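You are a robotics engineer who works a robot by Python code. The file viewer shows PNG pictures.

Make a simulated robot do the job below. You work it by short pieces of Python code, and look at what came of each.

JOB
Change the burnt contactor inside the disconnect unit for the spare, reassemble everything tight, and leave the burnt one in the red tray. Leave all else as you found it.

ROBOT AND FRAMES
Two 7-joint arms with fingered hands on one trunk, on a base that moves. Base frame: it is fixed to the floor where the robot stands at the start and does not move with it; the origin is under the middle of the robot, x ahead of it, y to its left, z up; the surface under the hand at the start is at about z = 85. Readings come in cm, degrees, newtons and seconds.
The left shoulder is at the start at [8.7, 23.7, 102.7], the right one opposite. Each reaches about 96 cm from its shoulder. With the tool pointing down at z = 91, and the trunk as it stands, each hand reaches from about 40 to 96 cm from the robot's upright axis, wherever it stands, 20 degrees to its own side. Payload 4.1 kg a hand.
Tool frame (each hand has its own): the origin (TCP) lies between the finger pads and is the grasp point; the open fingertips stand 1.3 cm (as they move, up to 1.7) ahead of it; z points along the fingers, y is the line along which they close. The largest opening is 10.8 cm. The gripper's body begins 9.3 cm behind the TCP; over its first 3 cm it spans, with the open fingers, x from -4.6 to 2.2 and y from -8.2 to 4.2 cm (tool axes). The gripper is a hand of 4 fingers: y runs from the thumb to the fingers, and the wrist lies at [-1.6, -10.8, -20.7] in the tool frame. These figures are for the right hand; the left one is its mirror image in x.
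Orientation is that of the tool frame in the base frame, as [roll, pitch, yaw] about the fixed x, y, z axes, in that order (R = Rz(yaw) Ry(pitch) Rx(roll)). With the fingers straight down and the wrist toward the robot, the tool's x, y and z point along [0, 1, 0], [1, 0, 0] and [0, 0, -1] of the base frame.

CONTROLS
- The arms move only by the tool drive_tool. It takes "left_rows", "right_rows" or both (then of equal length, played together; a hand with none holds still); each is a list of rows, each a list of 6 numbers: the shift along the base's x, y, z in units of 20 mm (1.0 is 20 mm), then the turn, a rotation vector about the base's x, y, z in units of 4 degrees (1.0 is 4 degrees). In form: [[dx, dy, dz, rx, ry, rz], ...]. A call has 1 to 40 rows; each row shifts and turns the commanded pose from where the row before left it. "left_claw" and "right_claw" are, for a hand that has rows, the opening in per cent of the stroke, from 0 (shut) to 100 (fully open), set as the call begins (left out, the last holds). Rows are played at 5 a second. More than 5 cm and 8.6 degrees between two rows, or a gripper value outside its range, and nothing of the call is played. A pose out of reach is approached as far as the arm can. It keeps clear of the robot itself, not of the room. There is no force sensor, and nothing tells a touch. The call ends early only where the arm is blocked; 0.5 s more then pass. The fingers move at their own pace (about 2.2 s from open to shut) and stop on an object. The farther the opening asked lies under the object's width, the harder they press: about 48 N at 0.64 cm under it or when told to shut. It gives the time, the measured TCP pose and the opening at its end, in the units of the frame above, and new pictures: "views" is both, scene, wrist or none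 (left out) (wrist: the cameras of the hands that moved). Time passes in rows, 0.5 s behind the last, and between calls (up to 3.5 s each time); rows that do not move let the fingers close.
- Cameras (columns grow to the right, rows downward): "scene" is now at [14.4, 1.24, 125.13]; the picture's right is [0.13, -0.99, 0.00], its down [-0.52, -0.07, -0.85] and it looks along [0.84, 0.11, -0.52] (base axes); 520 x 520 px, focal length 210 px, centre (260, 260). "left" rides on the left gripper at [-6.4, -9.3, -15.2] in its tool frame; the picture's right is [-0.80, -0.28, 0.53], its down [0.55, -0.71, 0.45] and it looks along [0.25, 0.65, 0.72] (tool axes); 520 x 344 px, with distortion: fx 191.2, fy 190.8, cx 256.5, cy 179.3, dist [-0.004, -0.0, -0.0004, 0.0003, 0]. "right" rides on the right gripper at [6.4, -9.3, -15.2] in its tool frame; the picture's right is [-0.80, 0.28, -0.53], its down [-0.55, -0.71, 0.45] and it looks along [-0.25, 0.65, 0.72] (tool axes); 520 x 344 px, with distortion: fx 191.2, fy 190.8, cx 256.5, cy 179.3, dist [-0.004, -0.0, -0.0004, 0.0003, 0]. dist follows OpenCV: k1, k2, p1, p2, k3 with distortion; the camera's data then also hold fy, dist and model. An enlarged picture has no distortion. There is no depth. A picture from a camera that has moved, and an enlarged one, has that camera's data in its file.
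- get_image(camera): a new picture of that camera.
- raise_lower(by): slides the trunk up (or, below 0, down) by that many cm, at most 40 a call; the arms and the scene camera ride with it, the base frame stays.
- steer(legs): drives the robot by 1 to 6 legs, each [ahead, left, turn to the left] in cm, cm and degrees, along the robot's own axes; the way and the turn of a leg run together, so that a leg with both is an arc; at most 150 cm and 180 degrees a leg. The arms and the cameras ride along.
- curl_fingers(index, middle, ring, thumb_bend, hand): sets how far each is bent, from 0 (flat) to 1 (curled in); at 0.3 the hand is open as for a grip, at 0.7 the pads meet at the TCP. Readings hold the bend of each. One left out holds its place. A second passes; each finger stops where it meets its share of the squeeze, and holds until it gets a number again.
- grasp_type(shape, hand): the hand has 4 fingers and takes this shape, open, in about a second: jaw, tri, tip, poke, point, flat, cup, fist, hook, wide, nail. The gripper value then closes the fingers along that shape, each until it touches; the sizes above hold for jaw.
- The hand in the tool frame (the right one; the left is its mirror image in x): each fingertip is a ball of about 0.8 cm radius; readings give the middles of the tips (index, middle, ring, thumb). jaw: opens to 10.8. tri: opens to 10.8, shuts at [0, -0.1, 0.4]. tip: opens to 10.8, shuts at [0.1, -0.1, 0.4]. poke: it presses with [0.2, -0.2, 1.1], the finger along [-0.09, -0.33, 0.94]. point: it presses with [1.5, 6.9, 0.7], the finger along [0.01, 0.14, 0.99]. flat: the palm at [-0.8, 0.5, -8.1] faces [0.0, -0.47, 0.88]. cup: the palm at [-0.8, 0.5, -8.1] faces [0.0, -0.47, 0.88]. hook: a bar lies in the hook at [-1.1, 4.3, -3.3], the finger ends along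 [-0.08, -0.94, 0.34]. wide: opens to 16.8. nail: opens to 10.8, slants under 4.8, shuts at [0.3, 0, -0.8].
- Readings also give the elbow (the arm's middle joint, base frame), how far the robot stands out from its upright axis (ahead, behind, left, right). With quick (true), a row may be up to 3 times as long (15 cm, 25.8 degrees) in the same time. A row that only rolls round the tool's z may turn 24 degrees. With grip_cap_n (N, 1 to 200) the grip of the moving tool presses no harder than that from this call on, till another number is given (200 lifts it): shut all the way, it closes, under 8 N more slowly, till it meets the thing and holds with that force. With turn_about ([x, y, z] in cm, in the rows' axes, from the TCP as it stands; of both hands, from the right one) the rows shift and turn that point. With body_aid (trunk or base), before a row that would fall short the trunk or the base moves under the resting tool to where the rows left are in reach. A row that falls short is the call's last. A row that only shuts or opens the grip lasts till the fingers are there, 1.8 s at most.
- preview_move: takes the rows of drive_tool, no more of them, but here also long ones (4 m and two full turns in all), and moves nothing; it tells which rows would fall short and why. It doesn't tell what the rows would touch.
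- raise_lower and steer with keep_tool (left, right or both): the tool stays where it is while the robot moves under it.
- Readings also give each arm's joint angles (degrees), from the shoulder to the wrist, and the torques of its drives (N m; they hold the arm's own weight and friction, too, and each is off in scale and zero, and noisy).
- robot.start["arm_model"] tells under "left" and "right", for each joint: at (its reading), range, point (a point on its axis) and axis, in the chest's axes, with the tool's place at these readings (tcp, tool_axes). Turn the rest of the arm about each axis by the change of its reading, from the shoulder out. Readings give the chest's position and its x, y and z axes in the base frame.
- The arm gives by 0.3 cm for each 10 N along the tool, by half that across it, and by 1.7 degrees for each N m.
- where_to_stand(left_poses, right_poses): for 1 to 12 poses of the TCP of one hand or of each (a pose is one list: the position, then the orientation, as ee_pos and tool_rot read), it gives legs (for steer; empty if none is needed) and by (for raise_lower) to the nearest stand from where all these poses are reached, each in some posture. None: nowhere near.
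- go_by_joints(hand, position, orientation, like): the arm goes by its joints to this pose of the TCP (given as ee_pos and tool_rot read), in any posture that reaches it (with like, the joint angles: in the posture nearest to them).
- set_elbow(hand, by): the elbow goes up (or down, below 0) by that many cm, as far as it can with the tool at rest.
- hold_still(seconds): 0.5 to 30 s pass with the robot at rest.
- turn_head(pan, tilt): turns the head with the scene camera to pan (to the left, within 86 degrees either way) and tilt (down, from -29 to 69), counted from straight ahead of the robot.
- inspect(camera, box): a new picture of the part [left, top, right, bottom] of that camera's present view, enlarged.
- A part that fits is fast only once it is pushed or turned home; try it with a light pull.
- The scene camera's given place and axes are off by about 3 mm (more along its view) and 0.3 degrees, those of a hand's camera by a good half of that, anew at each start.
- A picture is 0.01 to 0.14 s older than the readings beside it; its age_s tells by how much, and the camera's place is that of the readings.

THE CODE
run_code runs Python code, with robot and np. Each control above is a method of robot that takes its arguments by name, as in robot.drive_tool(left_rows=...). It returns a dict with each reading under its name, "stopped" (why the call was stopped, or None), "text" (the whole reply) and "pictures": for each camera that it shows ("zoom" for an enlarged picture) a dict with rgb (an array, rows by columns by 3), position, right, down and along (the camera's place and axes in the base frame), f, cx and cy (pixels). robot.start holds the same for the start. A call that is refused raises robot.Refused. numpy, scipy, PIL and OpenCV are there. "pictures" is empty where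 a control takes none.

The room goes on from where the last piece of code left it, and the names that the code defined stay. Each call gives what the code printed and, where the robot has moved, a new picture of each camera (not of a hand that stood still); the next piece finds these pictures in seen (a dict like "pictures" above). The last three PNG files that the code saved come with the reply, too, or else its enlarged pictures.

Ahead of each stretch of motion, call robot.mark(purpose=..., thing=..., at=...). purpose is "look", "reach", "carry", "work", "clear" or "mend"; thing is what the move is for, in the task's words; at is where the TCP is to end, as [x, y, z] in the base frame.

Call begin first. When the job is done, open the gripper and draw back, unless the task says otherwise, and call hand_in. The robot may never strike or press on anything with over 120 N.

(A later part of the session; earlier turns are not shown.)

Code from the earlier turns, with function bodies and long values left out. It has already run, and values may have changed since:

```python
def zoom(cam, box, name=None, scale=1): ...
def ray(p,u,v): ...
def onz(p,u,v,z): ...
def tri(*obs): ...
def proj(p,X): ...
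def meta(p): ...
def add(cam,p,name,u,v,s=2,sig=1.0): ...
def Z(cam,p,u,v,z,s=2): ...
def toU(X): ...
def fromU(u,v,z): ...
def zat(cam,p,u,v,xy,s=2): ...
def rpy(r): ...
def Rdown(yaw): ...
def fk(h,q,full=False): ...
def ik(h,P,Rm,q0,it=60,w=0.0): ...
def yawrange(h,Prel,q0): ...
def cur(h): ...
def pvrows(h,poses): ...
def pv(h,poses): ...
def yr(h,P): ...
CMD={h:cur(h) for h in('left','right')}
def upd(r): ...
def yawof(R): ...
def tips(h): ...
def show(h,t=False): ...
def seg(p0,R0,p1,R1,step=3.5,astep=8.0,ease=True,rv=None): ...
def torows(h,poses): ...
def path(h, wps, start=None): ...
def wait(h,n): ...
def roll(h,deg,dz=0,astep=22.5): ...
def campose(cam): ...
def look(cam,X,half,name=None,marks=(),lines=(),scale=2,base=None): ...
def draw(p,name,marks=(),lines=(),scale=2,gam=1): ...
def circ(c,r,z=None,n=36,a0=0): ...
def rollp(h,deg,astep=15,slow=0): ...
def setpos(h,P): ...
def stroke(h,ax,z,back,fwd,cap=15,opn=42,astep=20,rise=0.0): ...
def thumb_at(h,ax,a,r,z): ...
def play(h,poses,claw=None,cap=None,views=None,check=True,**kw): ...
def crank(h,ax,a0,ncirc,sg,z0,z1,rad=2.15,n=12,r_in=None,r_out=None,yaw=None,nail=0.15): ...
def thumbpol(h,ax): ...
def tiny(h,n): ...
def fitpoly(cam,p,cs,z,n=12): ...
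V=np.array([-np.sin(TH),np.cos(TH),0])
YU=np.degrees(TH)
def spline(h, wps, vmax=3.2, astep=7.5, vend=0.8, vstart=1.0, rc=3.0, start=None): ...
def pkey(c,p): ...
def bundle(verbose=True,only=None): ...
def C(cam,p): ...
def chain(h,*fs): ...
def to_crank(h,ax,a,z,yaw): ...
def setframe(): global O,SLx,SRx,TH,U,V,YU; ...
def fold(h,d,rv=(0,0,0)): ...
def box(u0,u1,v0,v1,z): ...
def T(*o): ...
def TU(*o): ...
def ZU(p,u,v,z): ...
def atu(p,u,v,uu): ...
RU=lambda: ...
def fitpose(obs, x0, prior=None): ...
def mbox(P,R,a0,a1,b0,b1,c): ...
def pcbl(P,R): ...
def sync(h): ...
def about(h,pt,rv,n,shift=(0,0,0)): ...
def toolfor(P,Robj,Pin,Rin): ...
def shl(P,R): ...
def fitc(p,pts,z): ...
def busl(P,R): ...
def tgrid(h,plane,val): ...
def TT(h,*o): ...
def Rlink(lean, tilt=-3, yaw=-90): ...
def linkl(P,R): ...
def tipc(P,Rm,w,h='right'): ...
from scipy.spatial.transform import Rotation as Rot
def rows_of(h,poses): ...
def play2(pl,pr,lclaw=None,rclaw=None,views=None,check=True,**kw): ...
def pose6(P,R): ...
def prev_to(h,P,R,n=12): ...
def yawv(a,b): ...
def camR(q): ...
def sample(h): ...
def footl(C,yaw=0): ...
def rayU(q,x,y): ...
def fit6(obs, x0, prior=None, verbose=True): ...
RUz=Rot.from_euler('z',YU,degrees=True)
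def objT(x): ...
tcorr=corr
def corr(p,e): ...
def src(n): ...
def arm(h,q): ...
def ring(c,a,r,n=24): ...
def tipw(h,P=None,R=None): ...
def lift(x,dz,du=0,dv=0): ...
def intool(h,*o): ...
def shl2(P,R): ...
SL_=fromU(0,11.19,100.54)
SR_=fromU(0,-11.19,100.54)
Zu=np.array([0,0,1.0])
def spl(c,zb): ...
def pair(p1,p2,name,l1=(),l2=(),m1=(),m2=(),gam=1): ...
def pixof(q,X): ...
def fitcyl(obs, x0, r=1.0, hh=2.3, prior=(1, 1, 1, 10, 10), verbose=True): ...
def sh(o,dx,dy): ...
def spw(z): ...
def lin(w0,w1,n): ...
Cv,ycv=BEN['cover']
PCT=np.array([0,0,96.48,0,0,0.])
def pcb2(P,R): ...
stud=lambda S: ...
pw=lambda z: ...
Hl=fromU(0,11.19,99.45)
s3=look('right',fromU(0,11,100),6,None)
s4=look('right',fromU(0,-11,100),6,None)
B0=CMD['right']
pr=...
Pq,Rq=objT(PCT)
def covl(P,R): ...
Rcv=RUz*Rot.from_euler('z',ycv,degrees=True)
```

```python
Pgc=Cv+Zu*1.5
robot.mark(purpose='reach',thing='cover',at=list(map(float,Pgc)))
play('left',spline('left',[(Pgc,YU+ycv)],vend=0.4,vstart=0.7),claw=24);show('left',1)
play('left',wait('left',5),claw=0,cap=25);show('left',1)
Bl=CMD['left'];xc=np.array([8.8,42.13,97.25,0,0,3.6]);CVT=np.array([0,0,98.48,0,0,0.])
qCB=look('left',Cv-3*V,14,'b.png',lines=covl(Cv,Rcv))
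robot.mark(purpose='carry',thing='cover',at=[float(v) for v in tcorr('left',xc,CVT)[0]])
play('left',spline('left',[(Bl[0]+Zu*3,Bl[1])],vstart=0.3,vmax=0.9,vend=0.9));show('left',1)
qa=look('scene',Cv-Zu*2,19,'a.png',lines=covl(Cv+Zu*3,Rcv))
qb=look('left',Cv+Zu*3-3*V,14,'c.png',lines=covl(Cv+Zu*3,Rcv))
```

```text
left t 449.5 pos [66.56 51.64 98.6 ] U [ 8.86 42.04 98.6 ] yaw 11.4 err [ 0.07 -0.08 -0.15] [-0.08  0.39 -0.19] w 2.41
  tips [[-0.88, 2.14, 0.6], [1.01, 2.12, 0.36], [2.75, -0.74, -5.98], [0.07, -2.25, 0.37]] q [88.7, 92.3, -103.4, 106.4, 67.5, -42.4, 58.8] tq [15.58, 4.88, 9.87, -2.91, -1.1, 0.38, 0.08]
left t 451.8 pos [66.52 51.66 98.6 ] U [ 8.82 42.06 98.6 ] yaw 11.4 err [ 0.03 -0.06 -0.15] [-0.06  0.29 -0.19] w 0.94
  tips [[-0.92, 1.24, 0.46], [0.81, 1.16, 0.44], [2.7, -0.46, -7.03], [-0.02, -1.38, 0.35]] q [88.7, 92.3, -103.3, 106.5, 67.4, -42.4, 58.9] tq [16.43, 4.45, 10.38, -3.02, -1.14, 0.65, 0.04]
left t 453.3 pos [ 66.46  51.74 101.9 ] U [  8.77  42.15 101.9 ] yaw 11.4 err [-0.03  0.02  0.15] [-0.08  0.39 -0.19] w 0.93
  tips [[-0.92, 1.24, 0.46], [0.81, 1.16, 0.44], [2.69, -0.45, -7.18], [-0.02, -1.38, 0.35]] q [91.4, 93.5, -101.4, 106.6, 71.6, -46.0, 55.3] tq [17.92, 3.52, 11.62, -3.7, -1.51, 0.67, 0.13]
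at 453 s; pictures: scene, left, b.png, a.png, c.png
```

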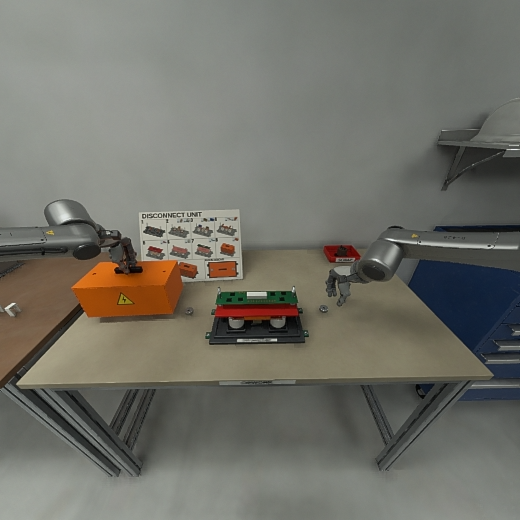

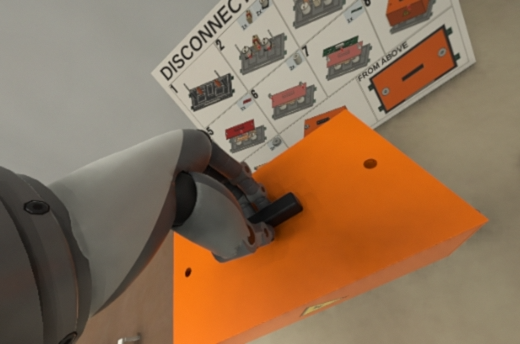

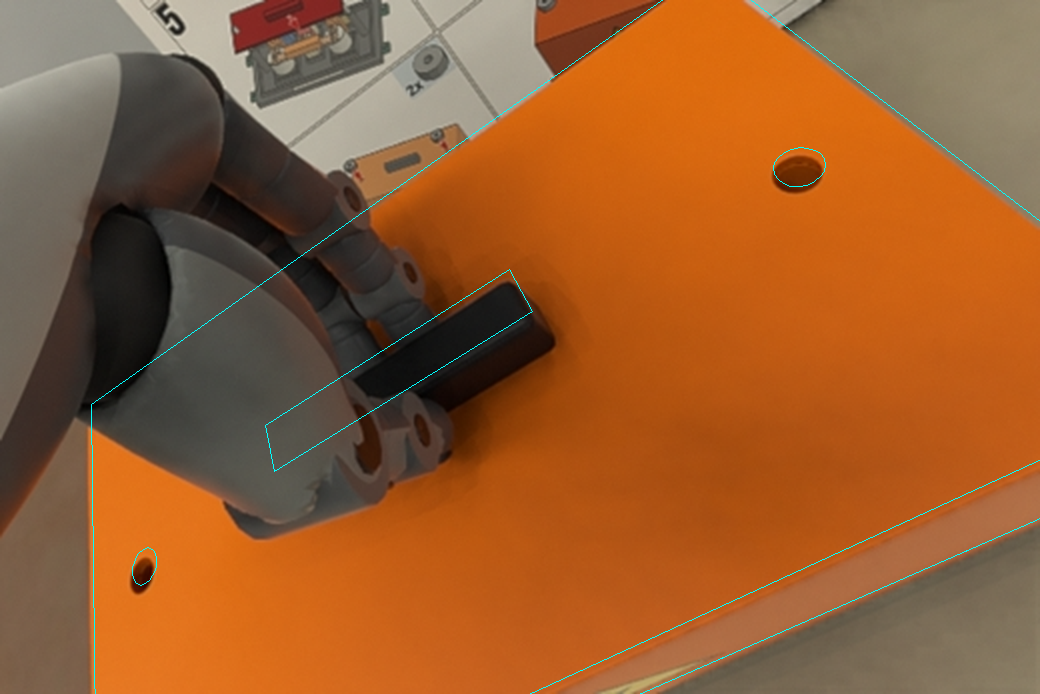

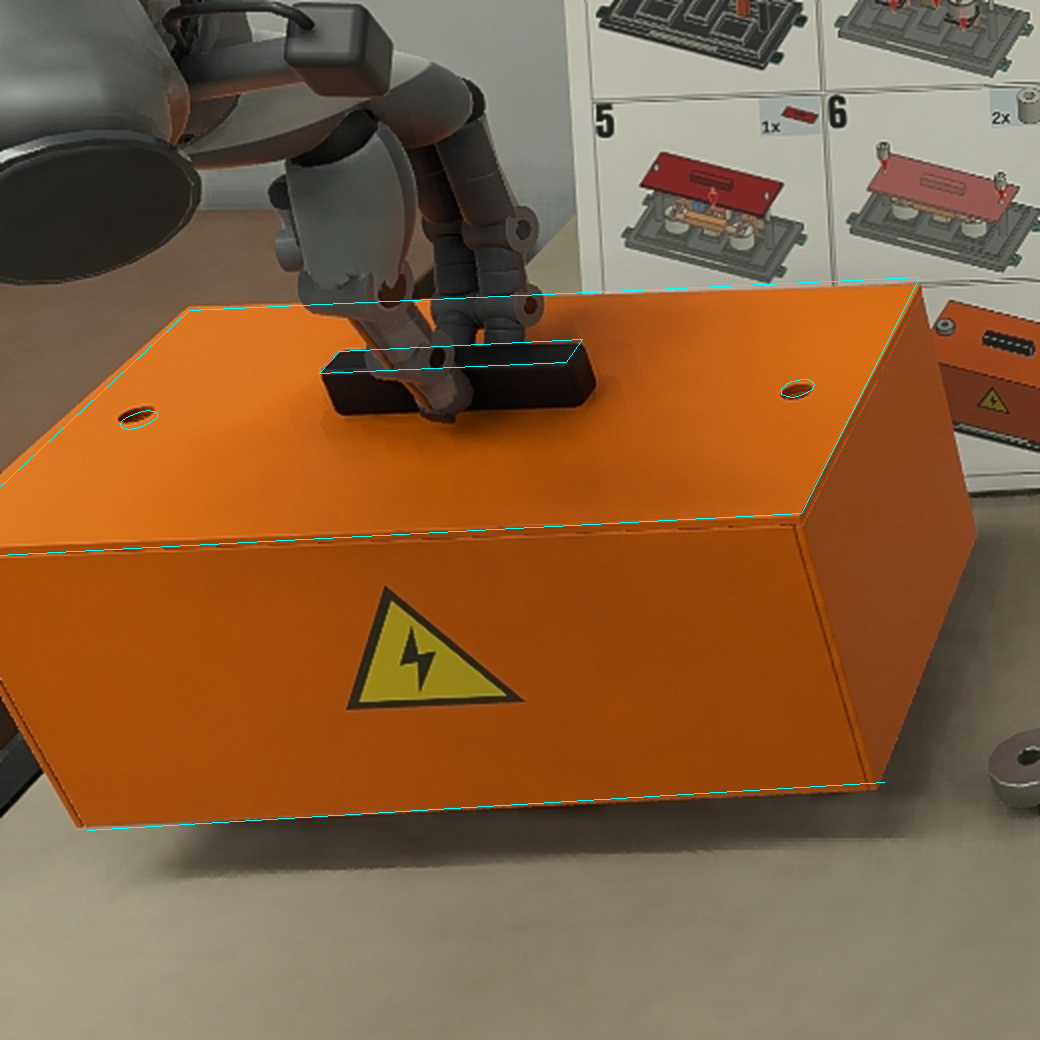

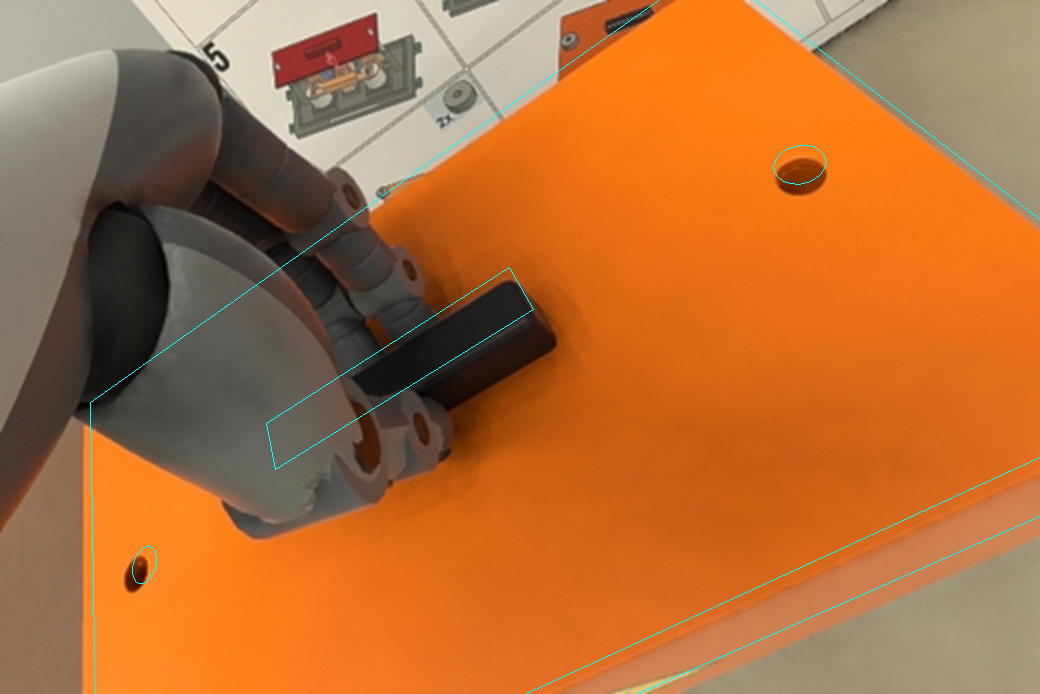

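```python
wh=tcorr('left',xc,lift(CVT,113.6-98.48),base=Bl)
ps=spline('left',[(fromU(8.5,42,111),Bl[1]),(fromU(5,29,116.7),wh[1]),(fromU(0.3,3,116.7),wh[1]),wh],vmax=2.3,vstart=0.9,vend=0.4,rc=4)
for q,Q in ps: print(np.round(toU(q),1),end=' ')
play('left',ps);show('left',1)
Pq,Rq=objT(lift(CVT,113.6-98.48))
qa=look('scene',fromU(-4,0,106),17,'a.png',lines=covl(Pq,Rq))
qb=look('left',fromU(0,-3,113.6),17,'b.png',lines=covl(Pq,Rq))
qc=look('right',fromU(0,-12,101),9,'c.png',lines=[mbox(Pq,Rq,-7.4,7.4,-13.56,13.56,-12.1)])
```

```text
[  8.8  42.1 102.6] [  8.7  42.1 104.1] [  8.7  42.1 106.3] [  8.5  41.9 108.5] [  8.3  41.2 110.3] [  7.9  39.9 111.7] [  7.4  38.  112.8] [  6.9  36.  113.6] [  6.3  33.9 114.5] [  5.8  31.9 115.4] [  5.3  29.8 116.1] [  4.8  27.6 116.5] [  4.3  25.4 116.7] [  3.9  23.1 116.7] [  3.5  20.9 116.7] [  3.1  18.6 116.7] [  2.7  16.4 116.7] [  2.3  14.1 116.7] [  1.9  11.8 116.7] [  1.5   9.6 116.7] [  1.1   7.3 116.7] [  0.7   5.  116.7] [  0.3   2.9 116.5] [  0.1   1.3 115.8] [  0.    0.4 115.3] [  0.    0.  115.1] left t 459.7 pos [ 63.74   8.67 115.12] U [  0.09  -0.12 115.12] yaw 8.1 err [ 0.11 -0.11  0.02] [0.18 0.13 0.11] w 0.84
  tips [[-1.05, 1.11, 0.41], [0.74, 1.23, 0.39], [2.69, -0.45, -7.18], [-0.02, -1.38, 0.35]] q [115.2, 56.9, -92.4, 118.9, 78.4, -77.3, 96.6] tq [21.79, 5.19, 10.05, -5.49, -1.98, -0.06, 0.01]
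at 460 s; pictures: scene, left, a.png, b.png, c.png
```

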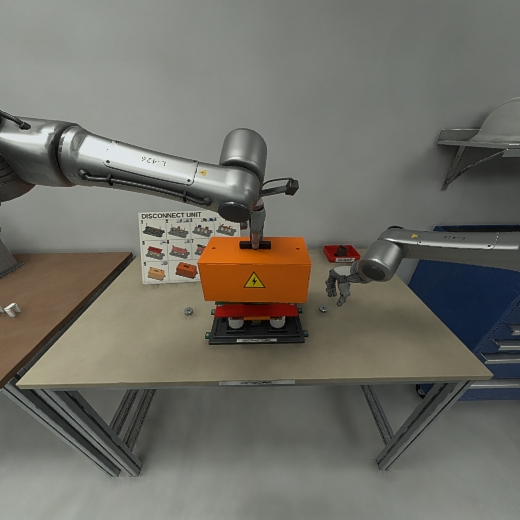

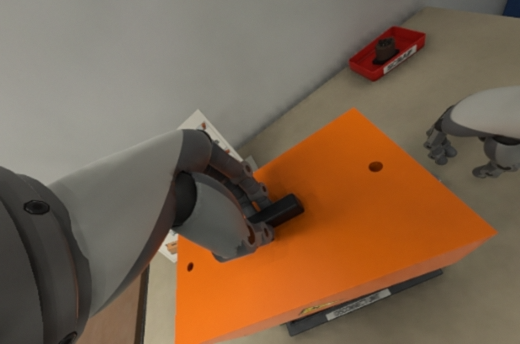

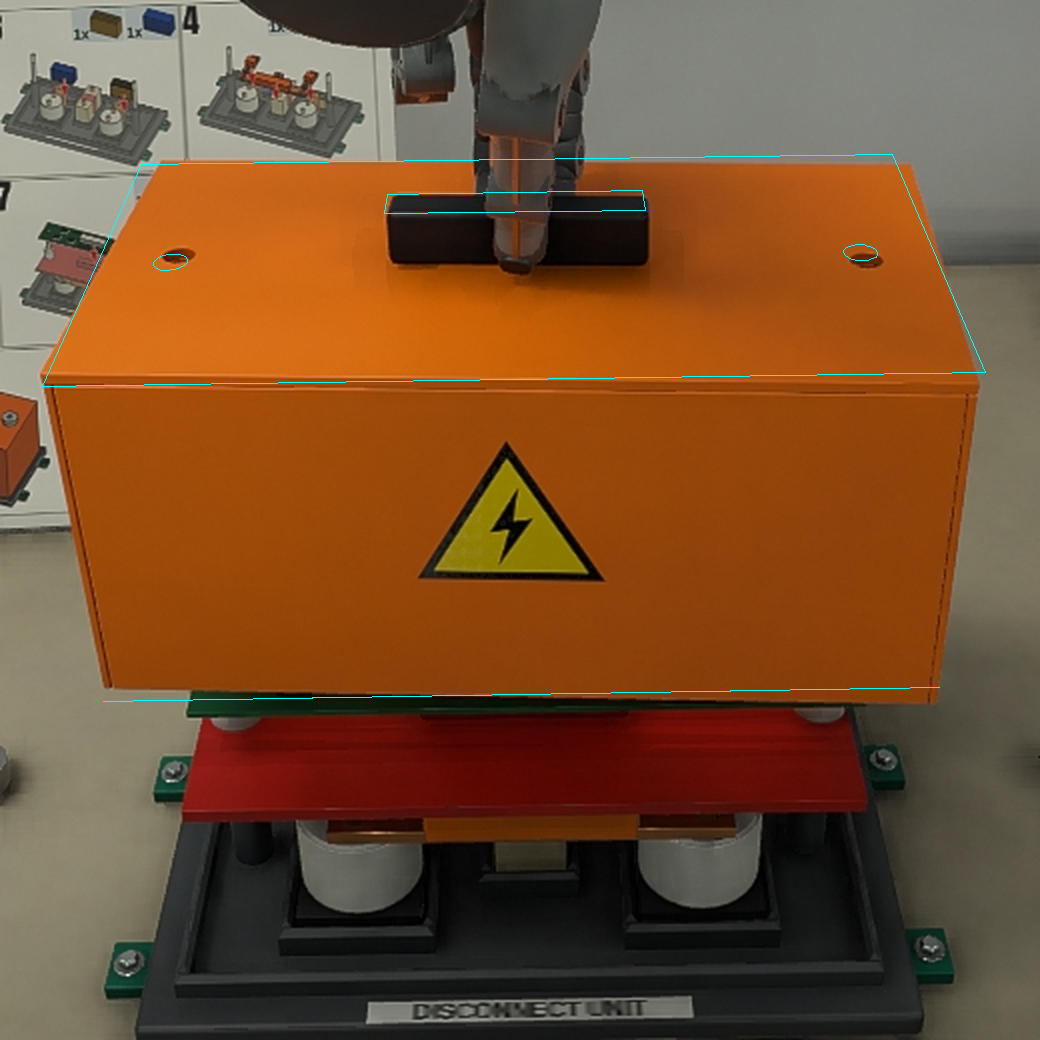

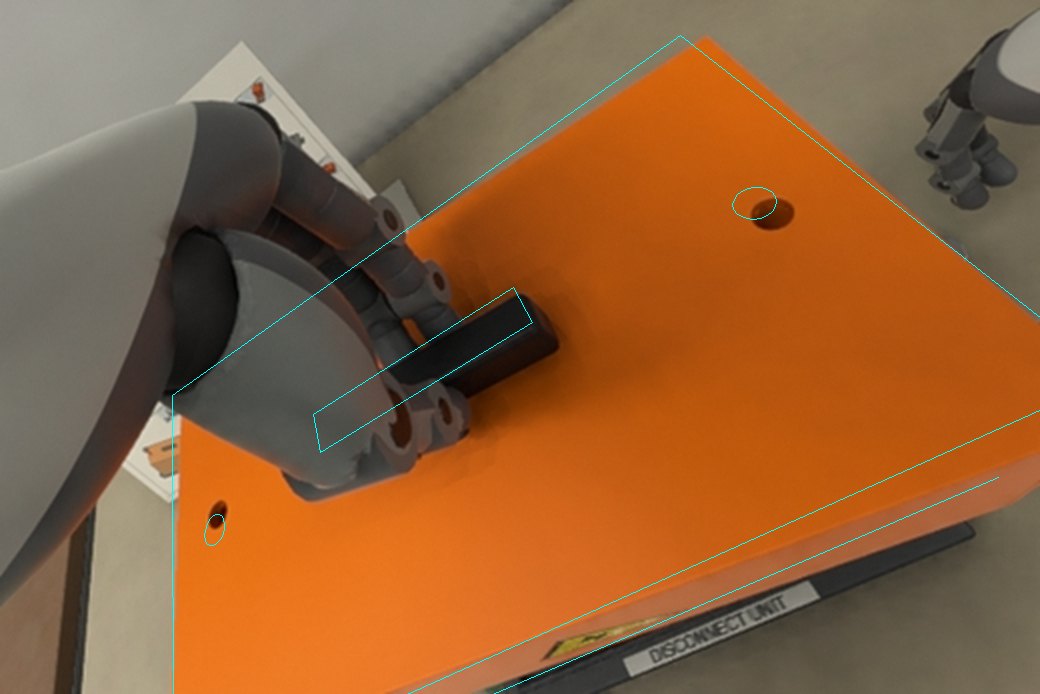

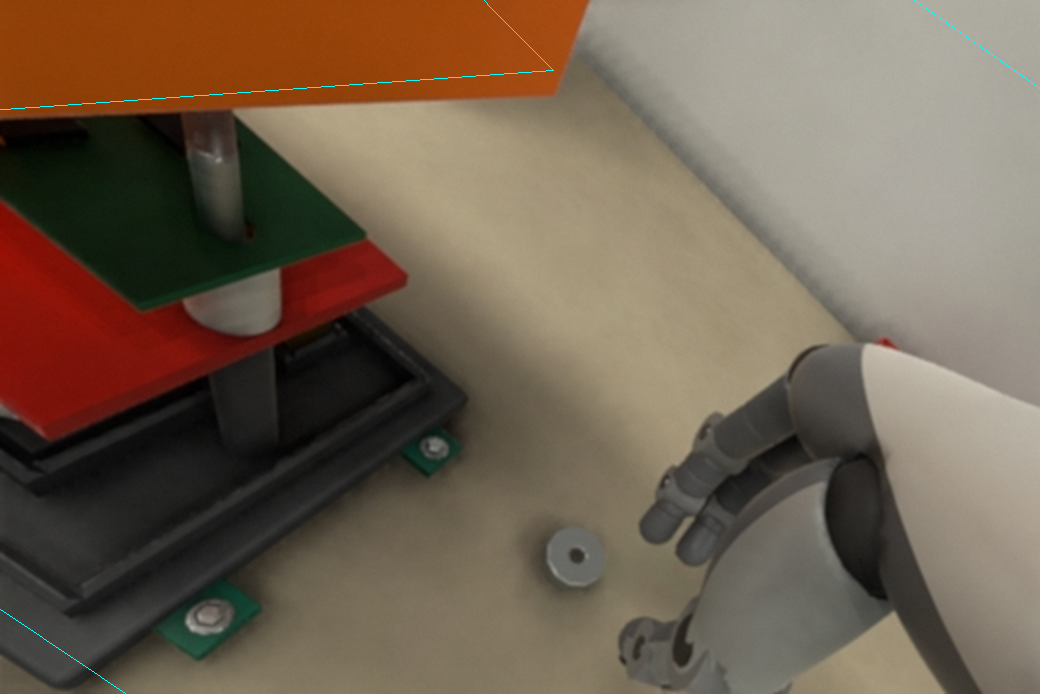

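```python
a_,b_=7.4,13.56
CM=dict(FL=(-a_,b_,0),FR=(-a_,-b_,0),BL=(a_,b_,0),BR=(a_,-b_,0),hL=(0,11.18,0),hR=(0,-11.18,0),FL0=(-a_,b_,-12.1),FR0=(-a_,-b_,-12.1),BR0=(a_,-b_,-12.1))
oa=[(qa,41,376,CM['FL']),(qa,979,381,CM['FR']),(qa,160,161,CM['BL']),(qa,911,165,CM['BR']),(qa,178,255,CM['hL']),(qa,865,260,CM['hR']),(qa,104,688,CM['FL0']),(qa,938,703,CM['FR0'])]
ob=[(qb,705,35,CM['BR']),(qb,772,214,CM['hR']),(qb,218,514,CM['hL'])]
oc=[(qc,556,96,CM['BR0'])]
for nm,o in dict(scene=oa,sr=oa+oc,all=oa+ob+oc).items():
    print(nm);x=fit6(o,lift(CVT,15.1),prior=[1,1,1,5,5,10])
    Pq,Rq=objT(x);print('  holes',toU(Pq+Rq.apply(CM['hL'])),toU(Pq+Rq.apply(CM['hR'])),'bottom',toU(Pq+Rq.apply([0,0,-12.1])))
```

```text
scene
pose [  0.07  -0.1  113.53  -0.46   0.56  -3.22] sd [0.04 0.01 0.02 0.09 0.12 0.12] res [0.06 0.05 0.04 0.07 0.05 0.03 0.04 0.02]
  holes [  0.7   11.06 113.44] [ -0.56 -11.27 113.63] bottom [ -0.05  -0.2  101.43]
sr
pose [  0.14  -0.11 113.49  -0.47   0.57  -3.24] sd [0.03 0.01 0.02 0.09 0.1  0.12] res [0.04 0.04 0.08 0.07 0.08 0.03 0.01 0.03 0.1 ]
  holes [  0.77  11.05 113.39] [ -0.49 -11.28 113.58] bottom [  0.01  -0.21 101.39]
all
pose [  0.04  -0.12 113.54  -0.41   0.51  -3.14] sd [0.02 0.01 0.02 0.07 0.1  0.09] res [0.04 0.07 0.04 0.07 0.06 0.05 0.04 0.02 0.03 0.04 0.08 0.15]
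  holes [  0.66  11.04 113.46] [ -0.57 -11.29 113.62] bottom [ -0.07  -0.21 101.44]
at 460 s; pictures: none, as the robot has not moved
```

```python
xc=np.array([0.07,-0.11,113.52,-0.45,0.55,-3.2]);Bl=CMD['left']
cw=lambda z:tcorr('left',xc,lift(CVT,z-98.48),base=Bl)
robot.mark(purpose='work',thing='cover',at=list(map(float,cw(98.48)[0])))
ps=lin(Bl,cw(111.5),4)+spline('left',[cw(101.6)],vmax=1.5,vstart=0.7,vend=0.4,start=cw(111.5))
play('left',ps);show('left',1)
Pq,Rq=objT(lift(CVT,101.6-98.48))
qa=look('scene',fromU(-4,0,96),16,'a.png',lines=covl(Pq,Rq))
qb=look('left',fromU(0,-3,101.6),17,'b.png',lines=covl(Pq,Rq))
qc=look('right',fromU(0,-13.5,93),11,'c.png',lines=[mbox(Pq,Rq,-7.4,7.4,-13.56,-13.56,-12.1),mbox(Pq,Rq,-7.4,7.4,-13.56,-13.56,0)])
```

```text
left t 462.8 pos [ 63.41   8.61 103.34] U [ -0.24  -0.13 103.34] yaw 11.1 err [-0.12 -0.25  0.16] [ 0.09  0.39 -0.09] w 0.98
  tips [[-1.06, 1.24, 0.41], [0.88, 1.13, 0.3], [2.69, -0.45, -7.18], [-0.02, -1.38, 0.35]] q [105.9, 53.1, -99.4, 123.8, 63.5, -75.6, 110.3] tq [21.13, 5.92, 7.85, -4.02, -1.21, -0.97, -0.06]
at 463 s; pictures: scene, left, a.png, b.png, c.png
```

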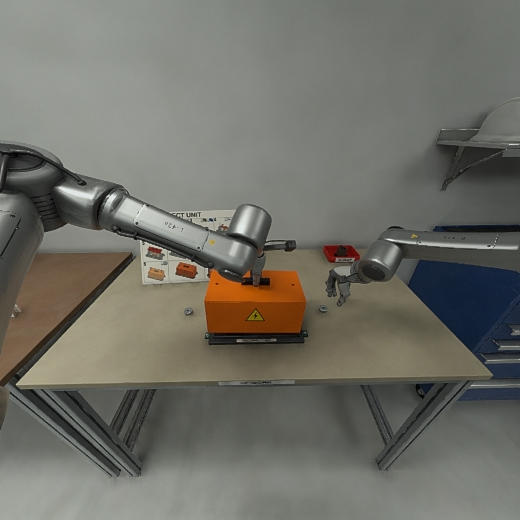

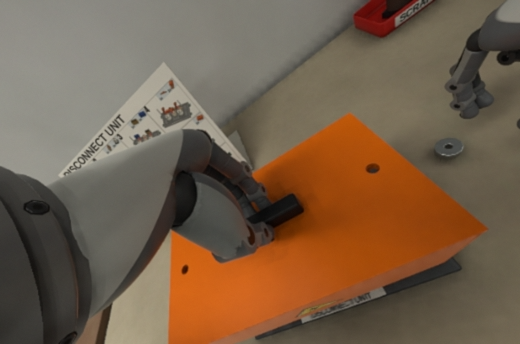

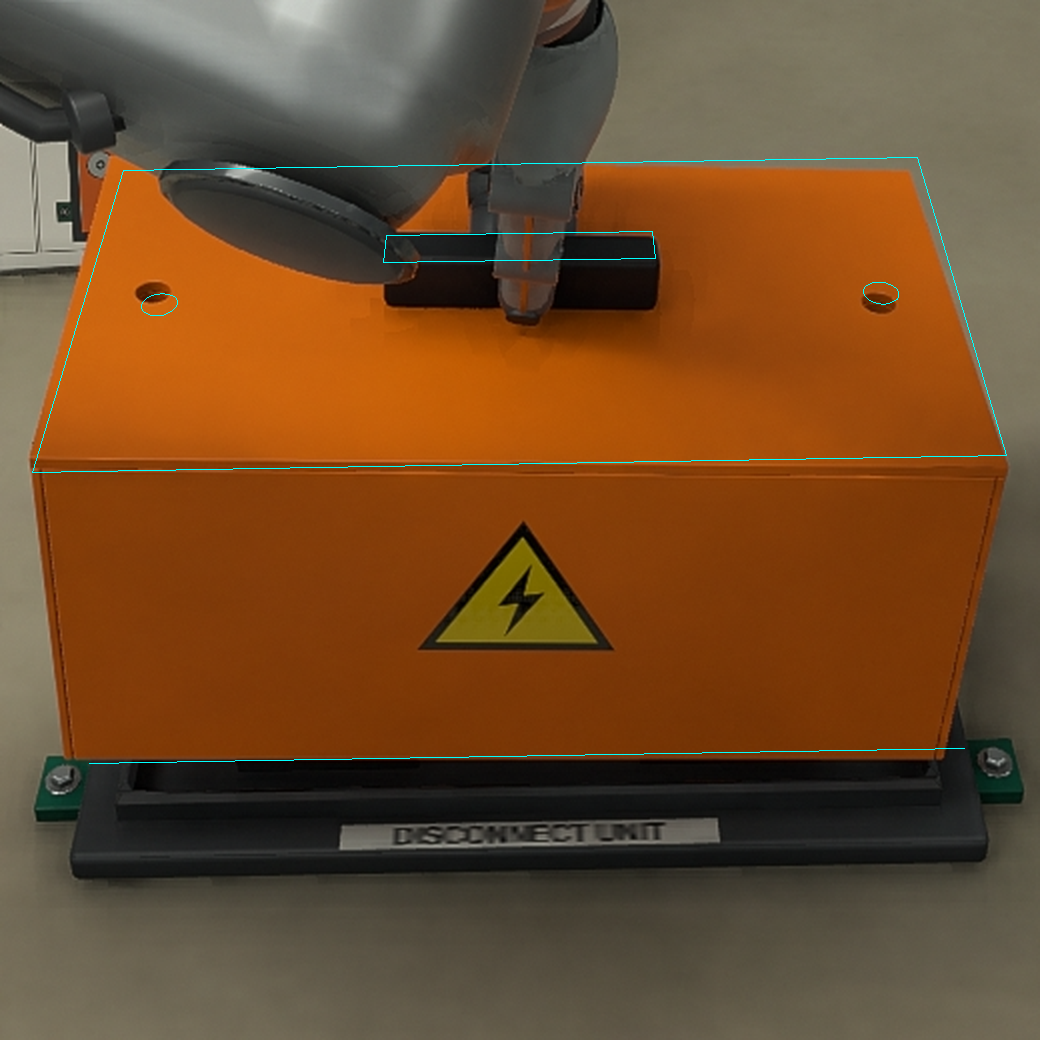

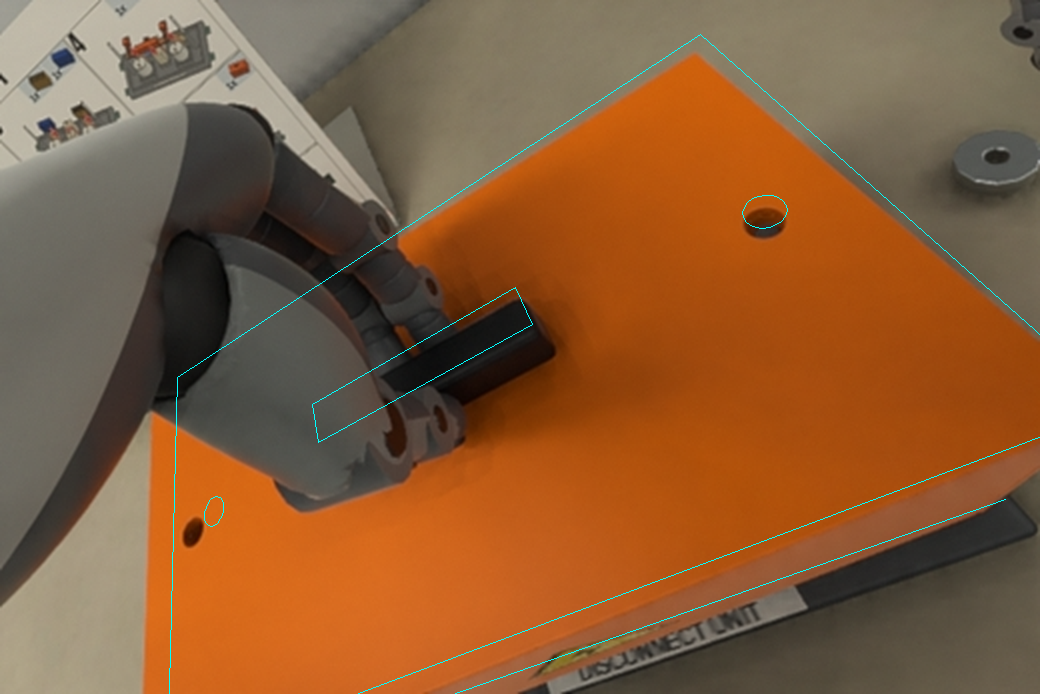

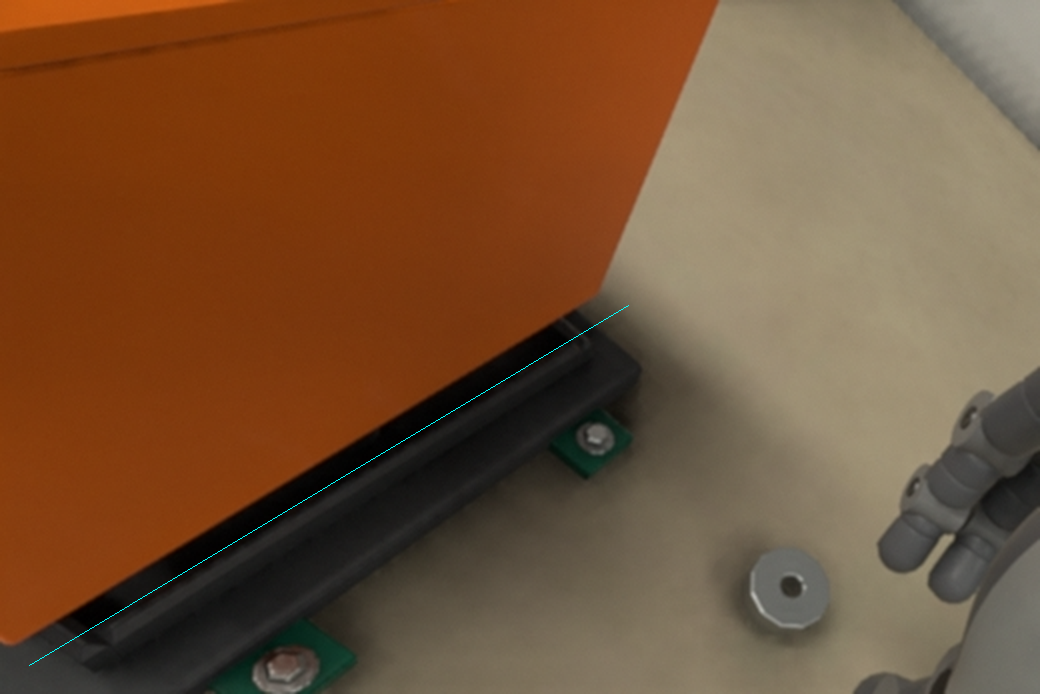

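```python
oa=[(qa,31,459,CM['FL']),(qa,1007,466,CM['FR']),(qa,911,171,CM['BR']),(qa,153,292,CM['hL']),(qa,879,302,CM['hR']),(qa,66,759,CM['FL0']),(qa,945,759,CM['FR0'])]
x=fit6(oa,lift(CVT,3.1),prior=[1,1,1,5,5,10])
x=fit6(oa+[(qc,600,293,CM['BR0']),(qc,10,645,CM['FR0'])],lift(CVT,3.1),prior=[1,1,1,5,5,10])
print(qa.get('age_s'),qb.get('age_s'))
qa=look('scene',fromU(-4,0,96),16,'a.png',lines=covl(Pq,Rq))
qb=look('left',fromU(0,-3,101.6),17,'b.png',lines=covl(Pq,Rq))
```

```text
pose [ -0.21   0.02 101.8    3.12   0.39   1.28] sd [0.04 0.01 0.04 0.13 0.15 0.13] res [0.05 0.03 0.04 0.05 0.02 0.02 0.03]
pose [ -0.29   0.02 101.89   3.41   0.17   1.57] sd [0.03 0.01 0.03 0.09 0.1  0.09] res [0.06 0.06 0.09 0.01 0.02 0.07 0.04 0.06 0.12]
0.04 0.032
at 463 s; pictures: a.png, b.png
```

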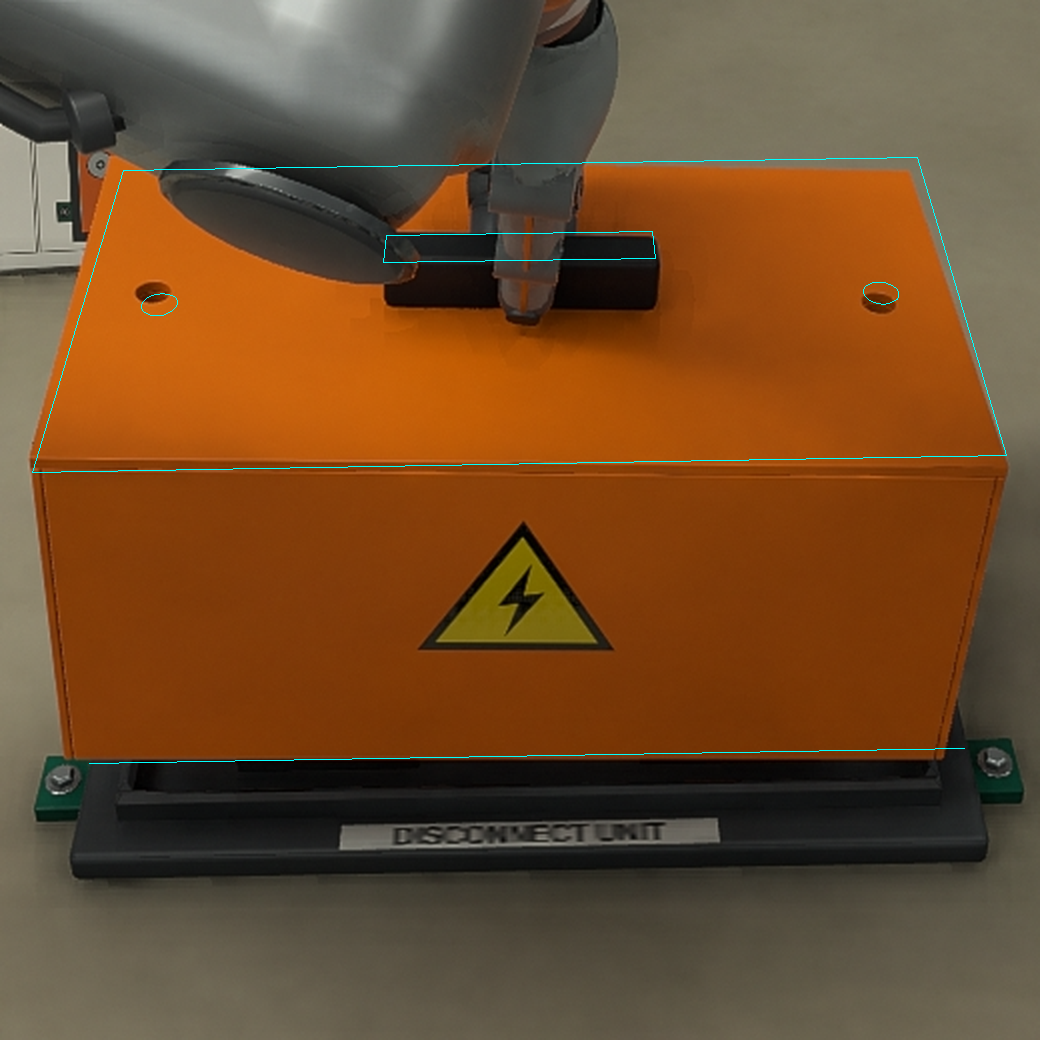

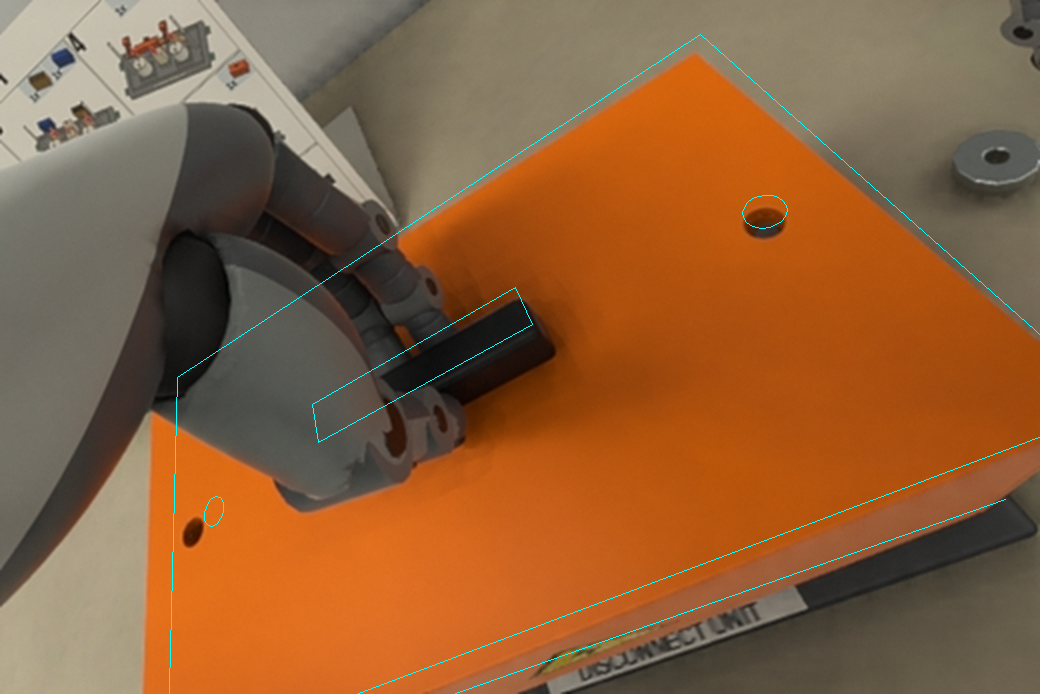

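```python
robot.mark(purpose='mend',thing='cover',at=list(map(float,CMD['left'][0])))
ps=chain('left',lambda:lin(CMD['left'],(CMD['left'][0]+Zu*0.3,CMD['left'][1]),1),lambda:about('left',SR_,np.radians([0,0,-1.3]),4,shift=0.0*V))
play('left',ps);show('left',1)
Pq,Rq=objT(lift(CVT,102.0-98.48))
qa=look('scene',fromU(-4,0,96),16,'a.png',lines=covl(Pq,Rq))
qb=look('left',fromU(0,-3,101.6),17,'b.png',lines=covl(Pq,Rq))
qc=look('right',fromU(0,-13.5,93),11,'c.png',lines=[mbox(Pq,Rq,-7.4,7.4,-13.56,-13.56,-12.1),mbox(Pq,Rq,-7.4,7.4,-13.56,-13.56,0)])
```

```text
left t 464.3 pos [ 63.59   8.76 103.56] U [ -0.04  -0.01 103.56] yaw 9.9 err [-0.19 -0.13  0.08] [0.33 0.22 0.01] w 0.97
  tips [[-1.06, 1.24, 0.41], [1.01, 1.22, 0.38], [2.69, -0.45, -7.18], [-0.02, -1.38, 0.35]] q [105.9, 53.3, -99.2, 123.4, 63.4, -74.9, 108.7] tq [22.0, 7.15, 8.99, -4.64, -1.69, -0.98, 0.08]
at 464 s; pictures: scene, a.png, b.png, c.png
```

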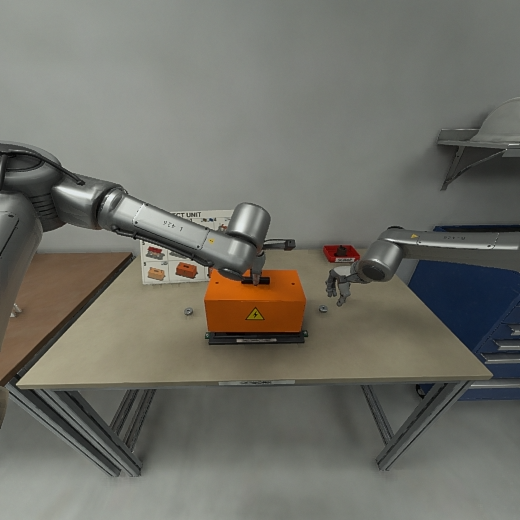

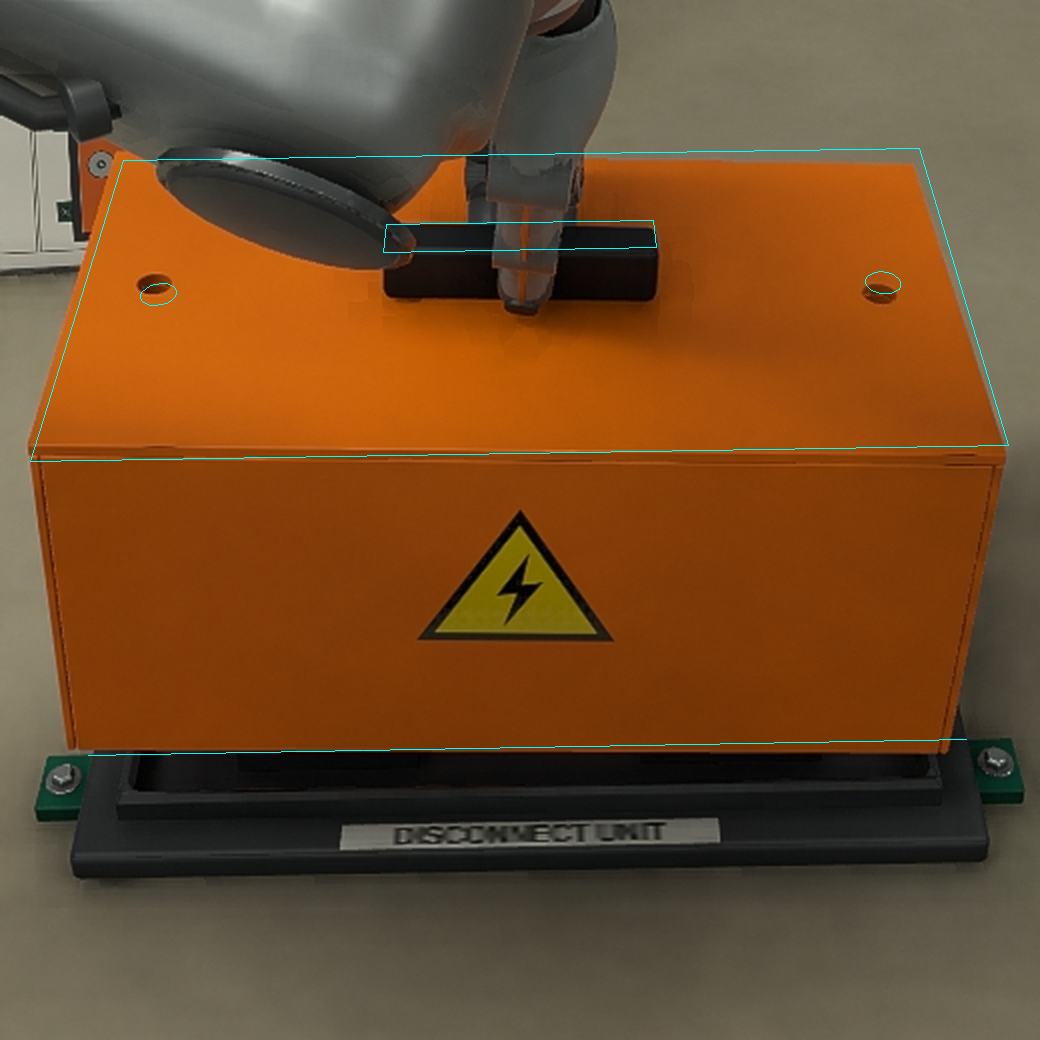

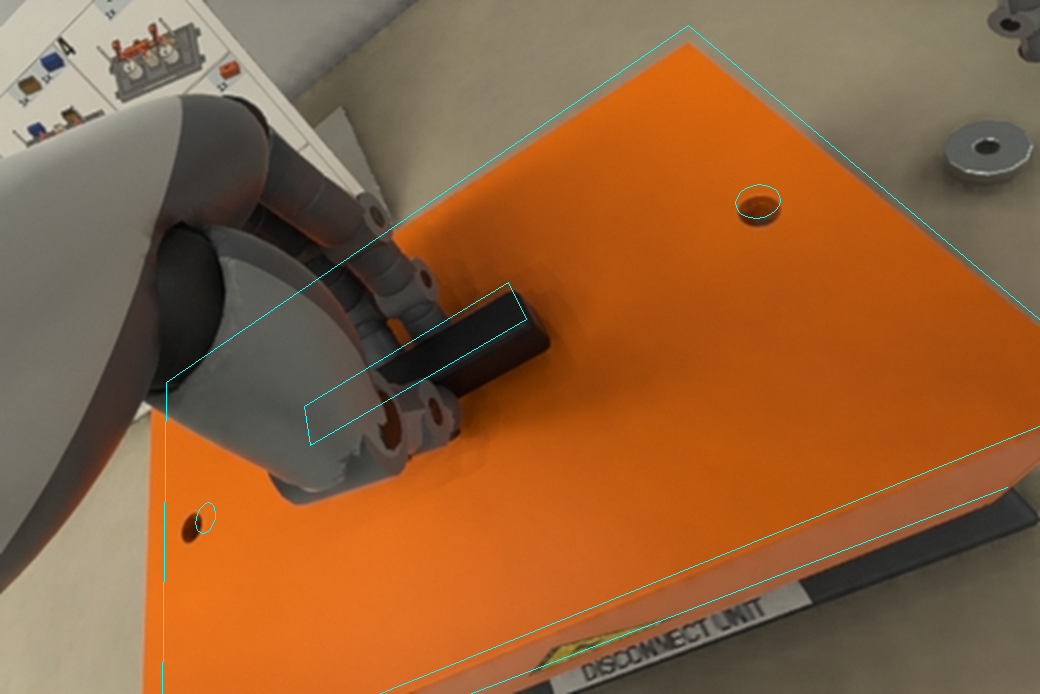

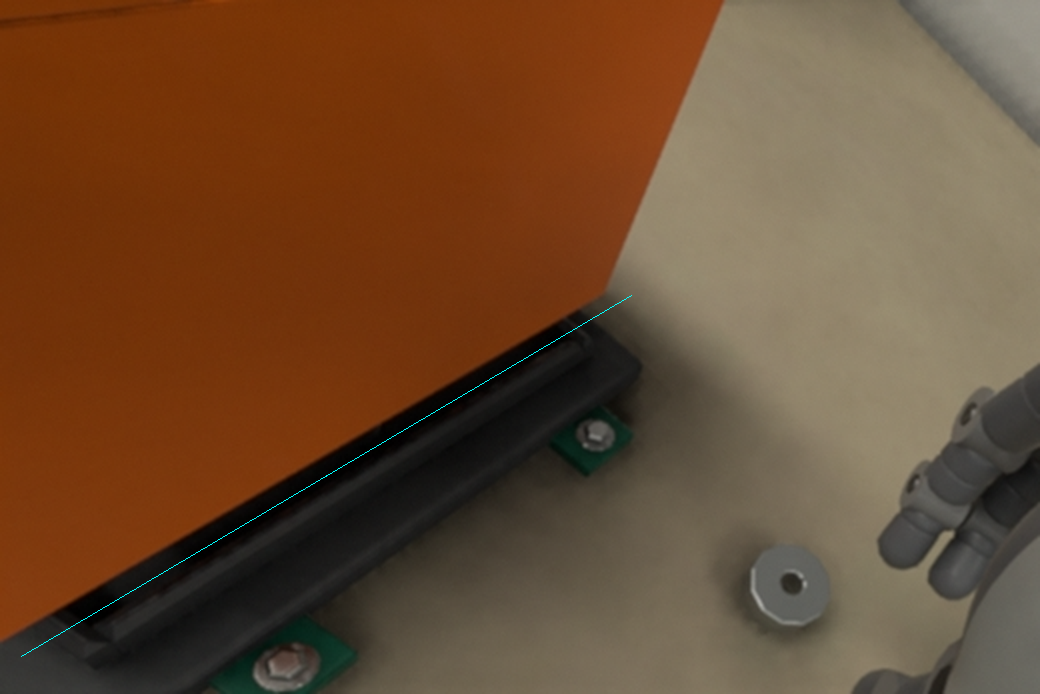

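```python
oa=[(qa,29,443,CM['FL']),(qa,1006,454,CM['FR']),(qa,917,164,CM['BR']),(qa,154,284,CM['hL']),(qa,880,293,CM['hR']),(qa,67,749,CM['FL0']),(qa,950,753,CM['FR0'])]
def rep(x):
    Pq,Rq=objT(x);print('  sleeve ends',toU(Pq+Rq.apply([0,11.18,-2])),toU(Pq+Rq.apply([0,-11.18,-2])),'bottom',toU(Pq+Rq.apply([0,0,-12.1])))
x=fit6(oa,lift(CVT,3.1),prior=[1,1,1,5,5,10]);rep(x)
x=fit6(oa+[(qc,607,292,CM['BR0'])],lift(CVT,3.1),prior=[1,1,1,5,5,10]);rep(x)
x=fit6(oa+[(qc,607,292,CM['BR0']),(qb,688,43,CM['BR']),(qb,760,211,CM['hR']),(qb,191,528,CM['hL'])],lift(CVT,3.1),prior=[1,1,1,5,5,10]);rep(x)
Pq,Rq=objT(x)
s1=look('scene',fromU(-3,11,102.4),5.5,'a.png',lines=covl(Pq,Rq))
s2=look('scene',fromU(-3,-11,101.6),5.5,'b.png',lines=covl(Pq,Rq))
s3=look('left',fromU(0,11.19,102.4),2,None);s4=look('left',fromU(0,-11.19,101.6),2,None)
pair(s3,s4,'c.png',covl(Pq,Rq),covl(Pq,Rq),[SL_],[SR_],gam=0.6)
```

```text
pose [ -0.04   0.04 102.04   2.32   1.21   0.28] sd [0.04 0.01 0.04 0.13 0.15 0.13] res [0.07 0.02 0.06 0.06 0.01 0.03 0.02]
  sleeve ends [ -0.13  11.29 100.5 ] [ -0.04 -11.05  99.59] bottom [-0.3   0.53 89.96]
pose [ -0.11   0.03 102.11   2.59   0.85   0.58] sd [0.03 0.01 0.03 0.1  0.11 0.11] res [0.07 0.06 0.1  0.05 0.02 0.03 0.03 0.08]
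  sleeve ends [ -0.25  11.29 100.62] [ -0.03 -11.05  99.61] bottom [-0.29  0.58 90.02]
pose [ -0.21   0.02 102.17   2.76   0.8    0.79] sd [0.02 0.01 0.02 0.09 0.1  0.09] res [0.1  0.11 0.1  0.02 0.04 0.05 0.01 0.07 0.11 0.03 0.09]
  sleeve ends [ -0.39  11.28 100.71] [ -0.09 -11.05  99.63] bottom [-0.38  0.6  90.08]
at 464 s; pictures: a.png, b.png, c.png
```

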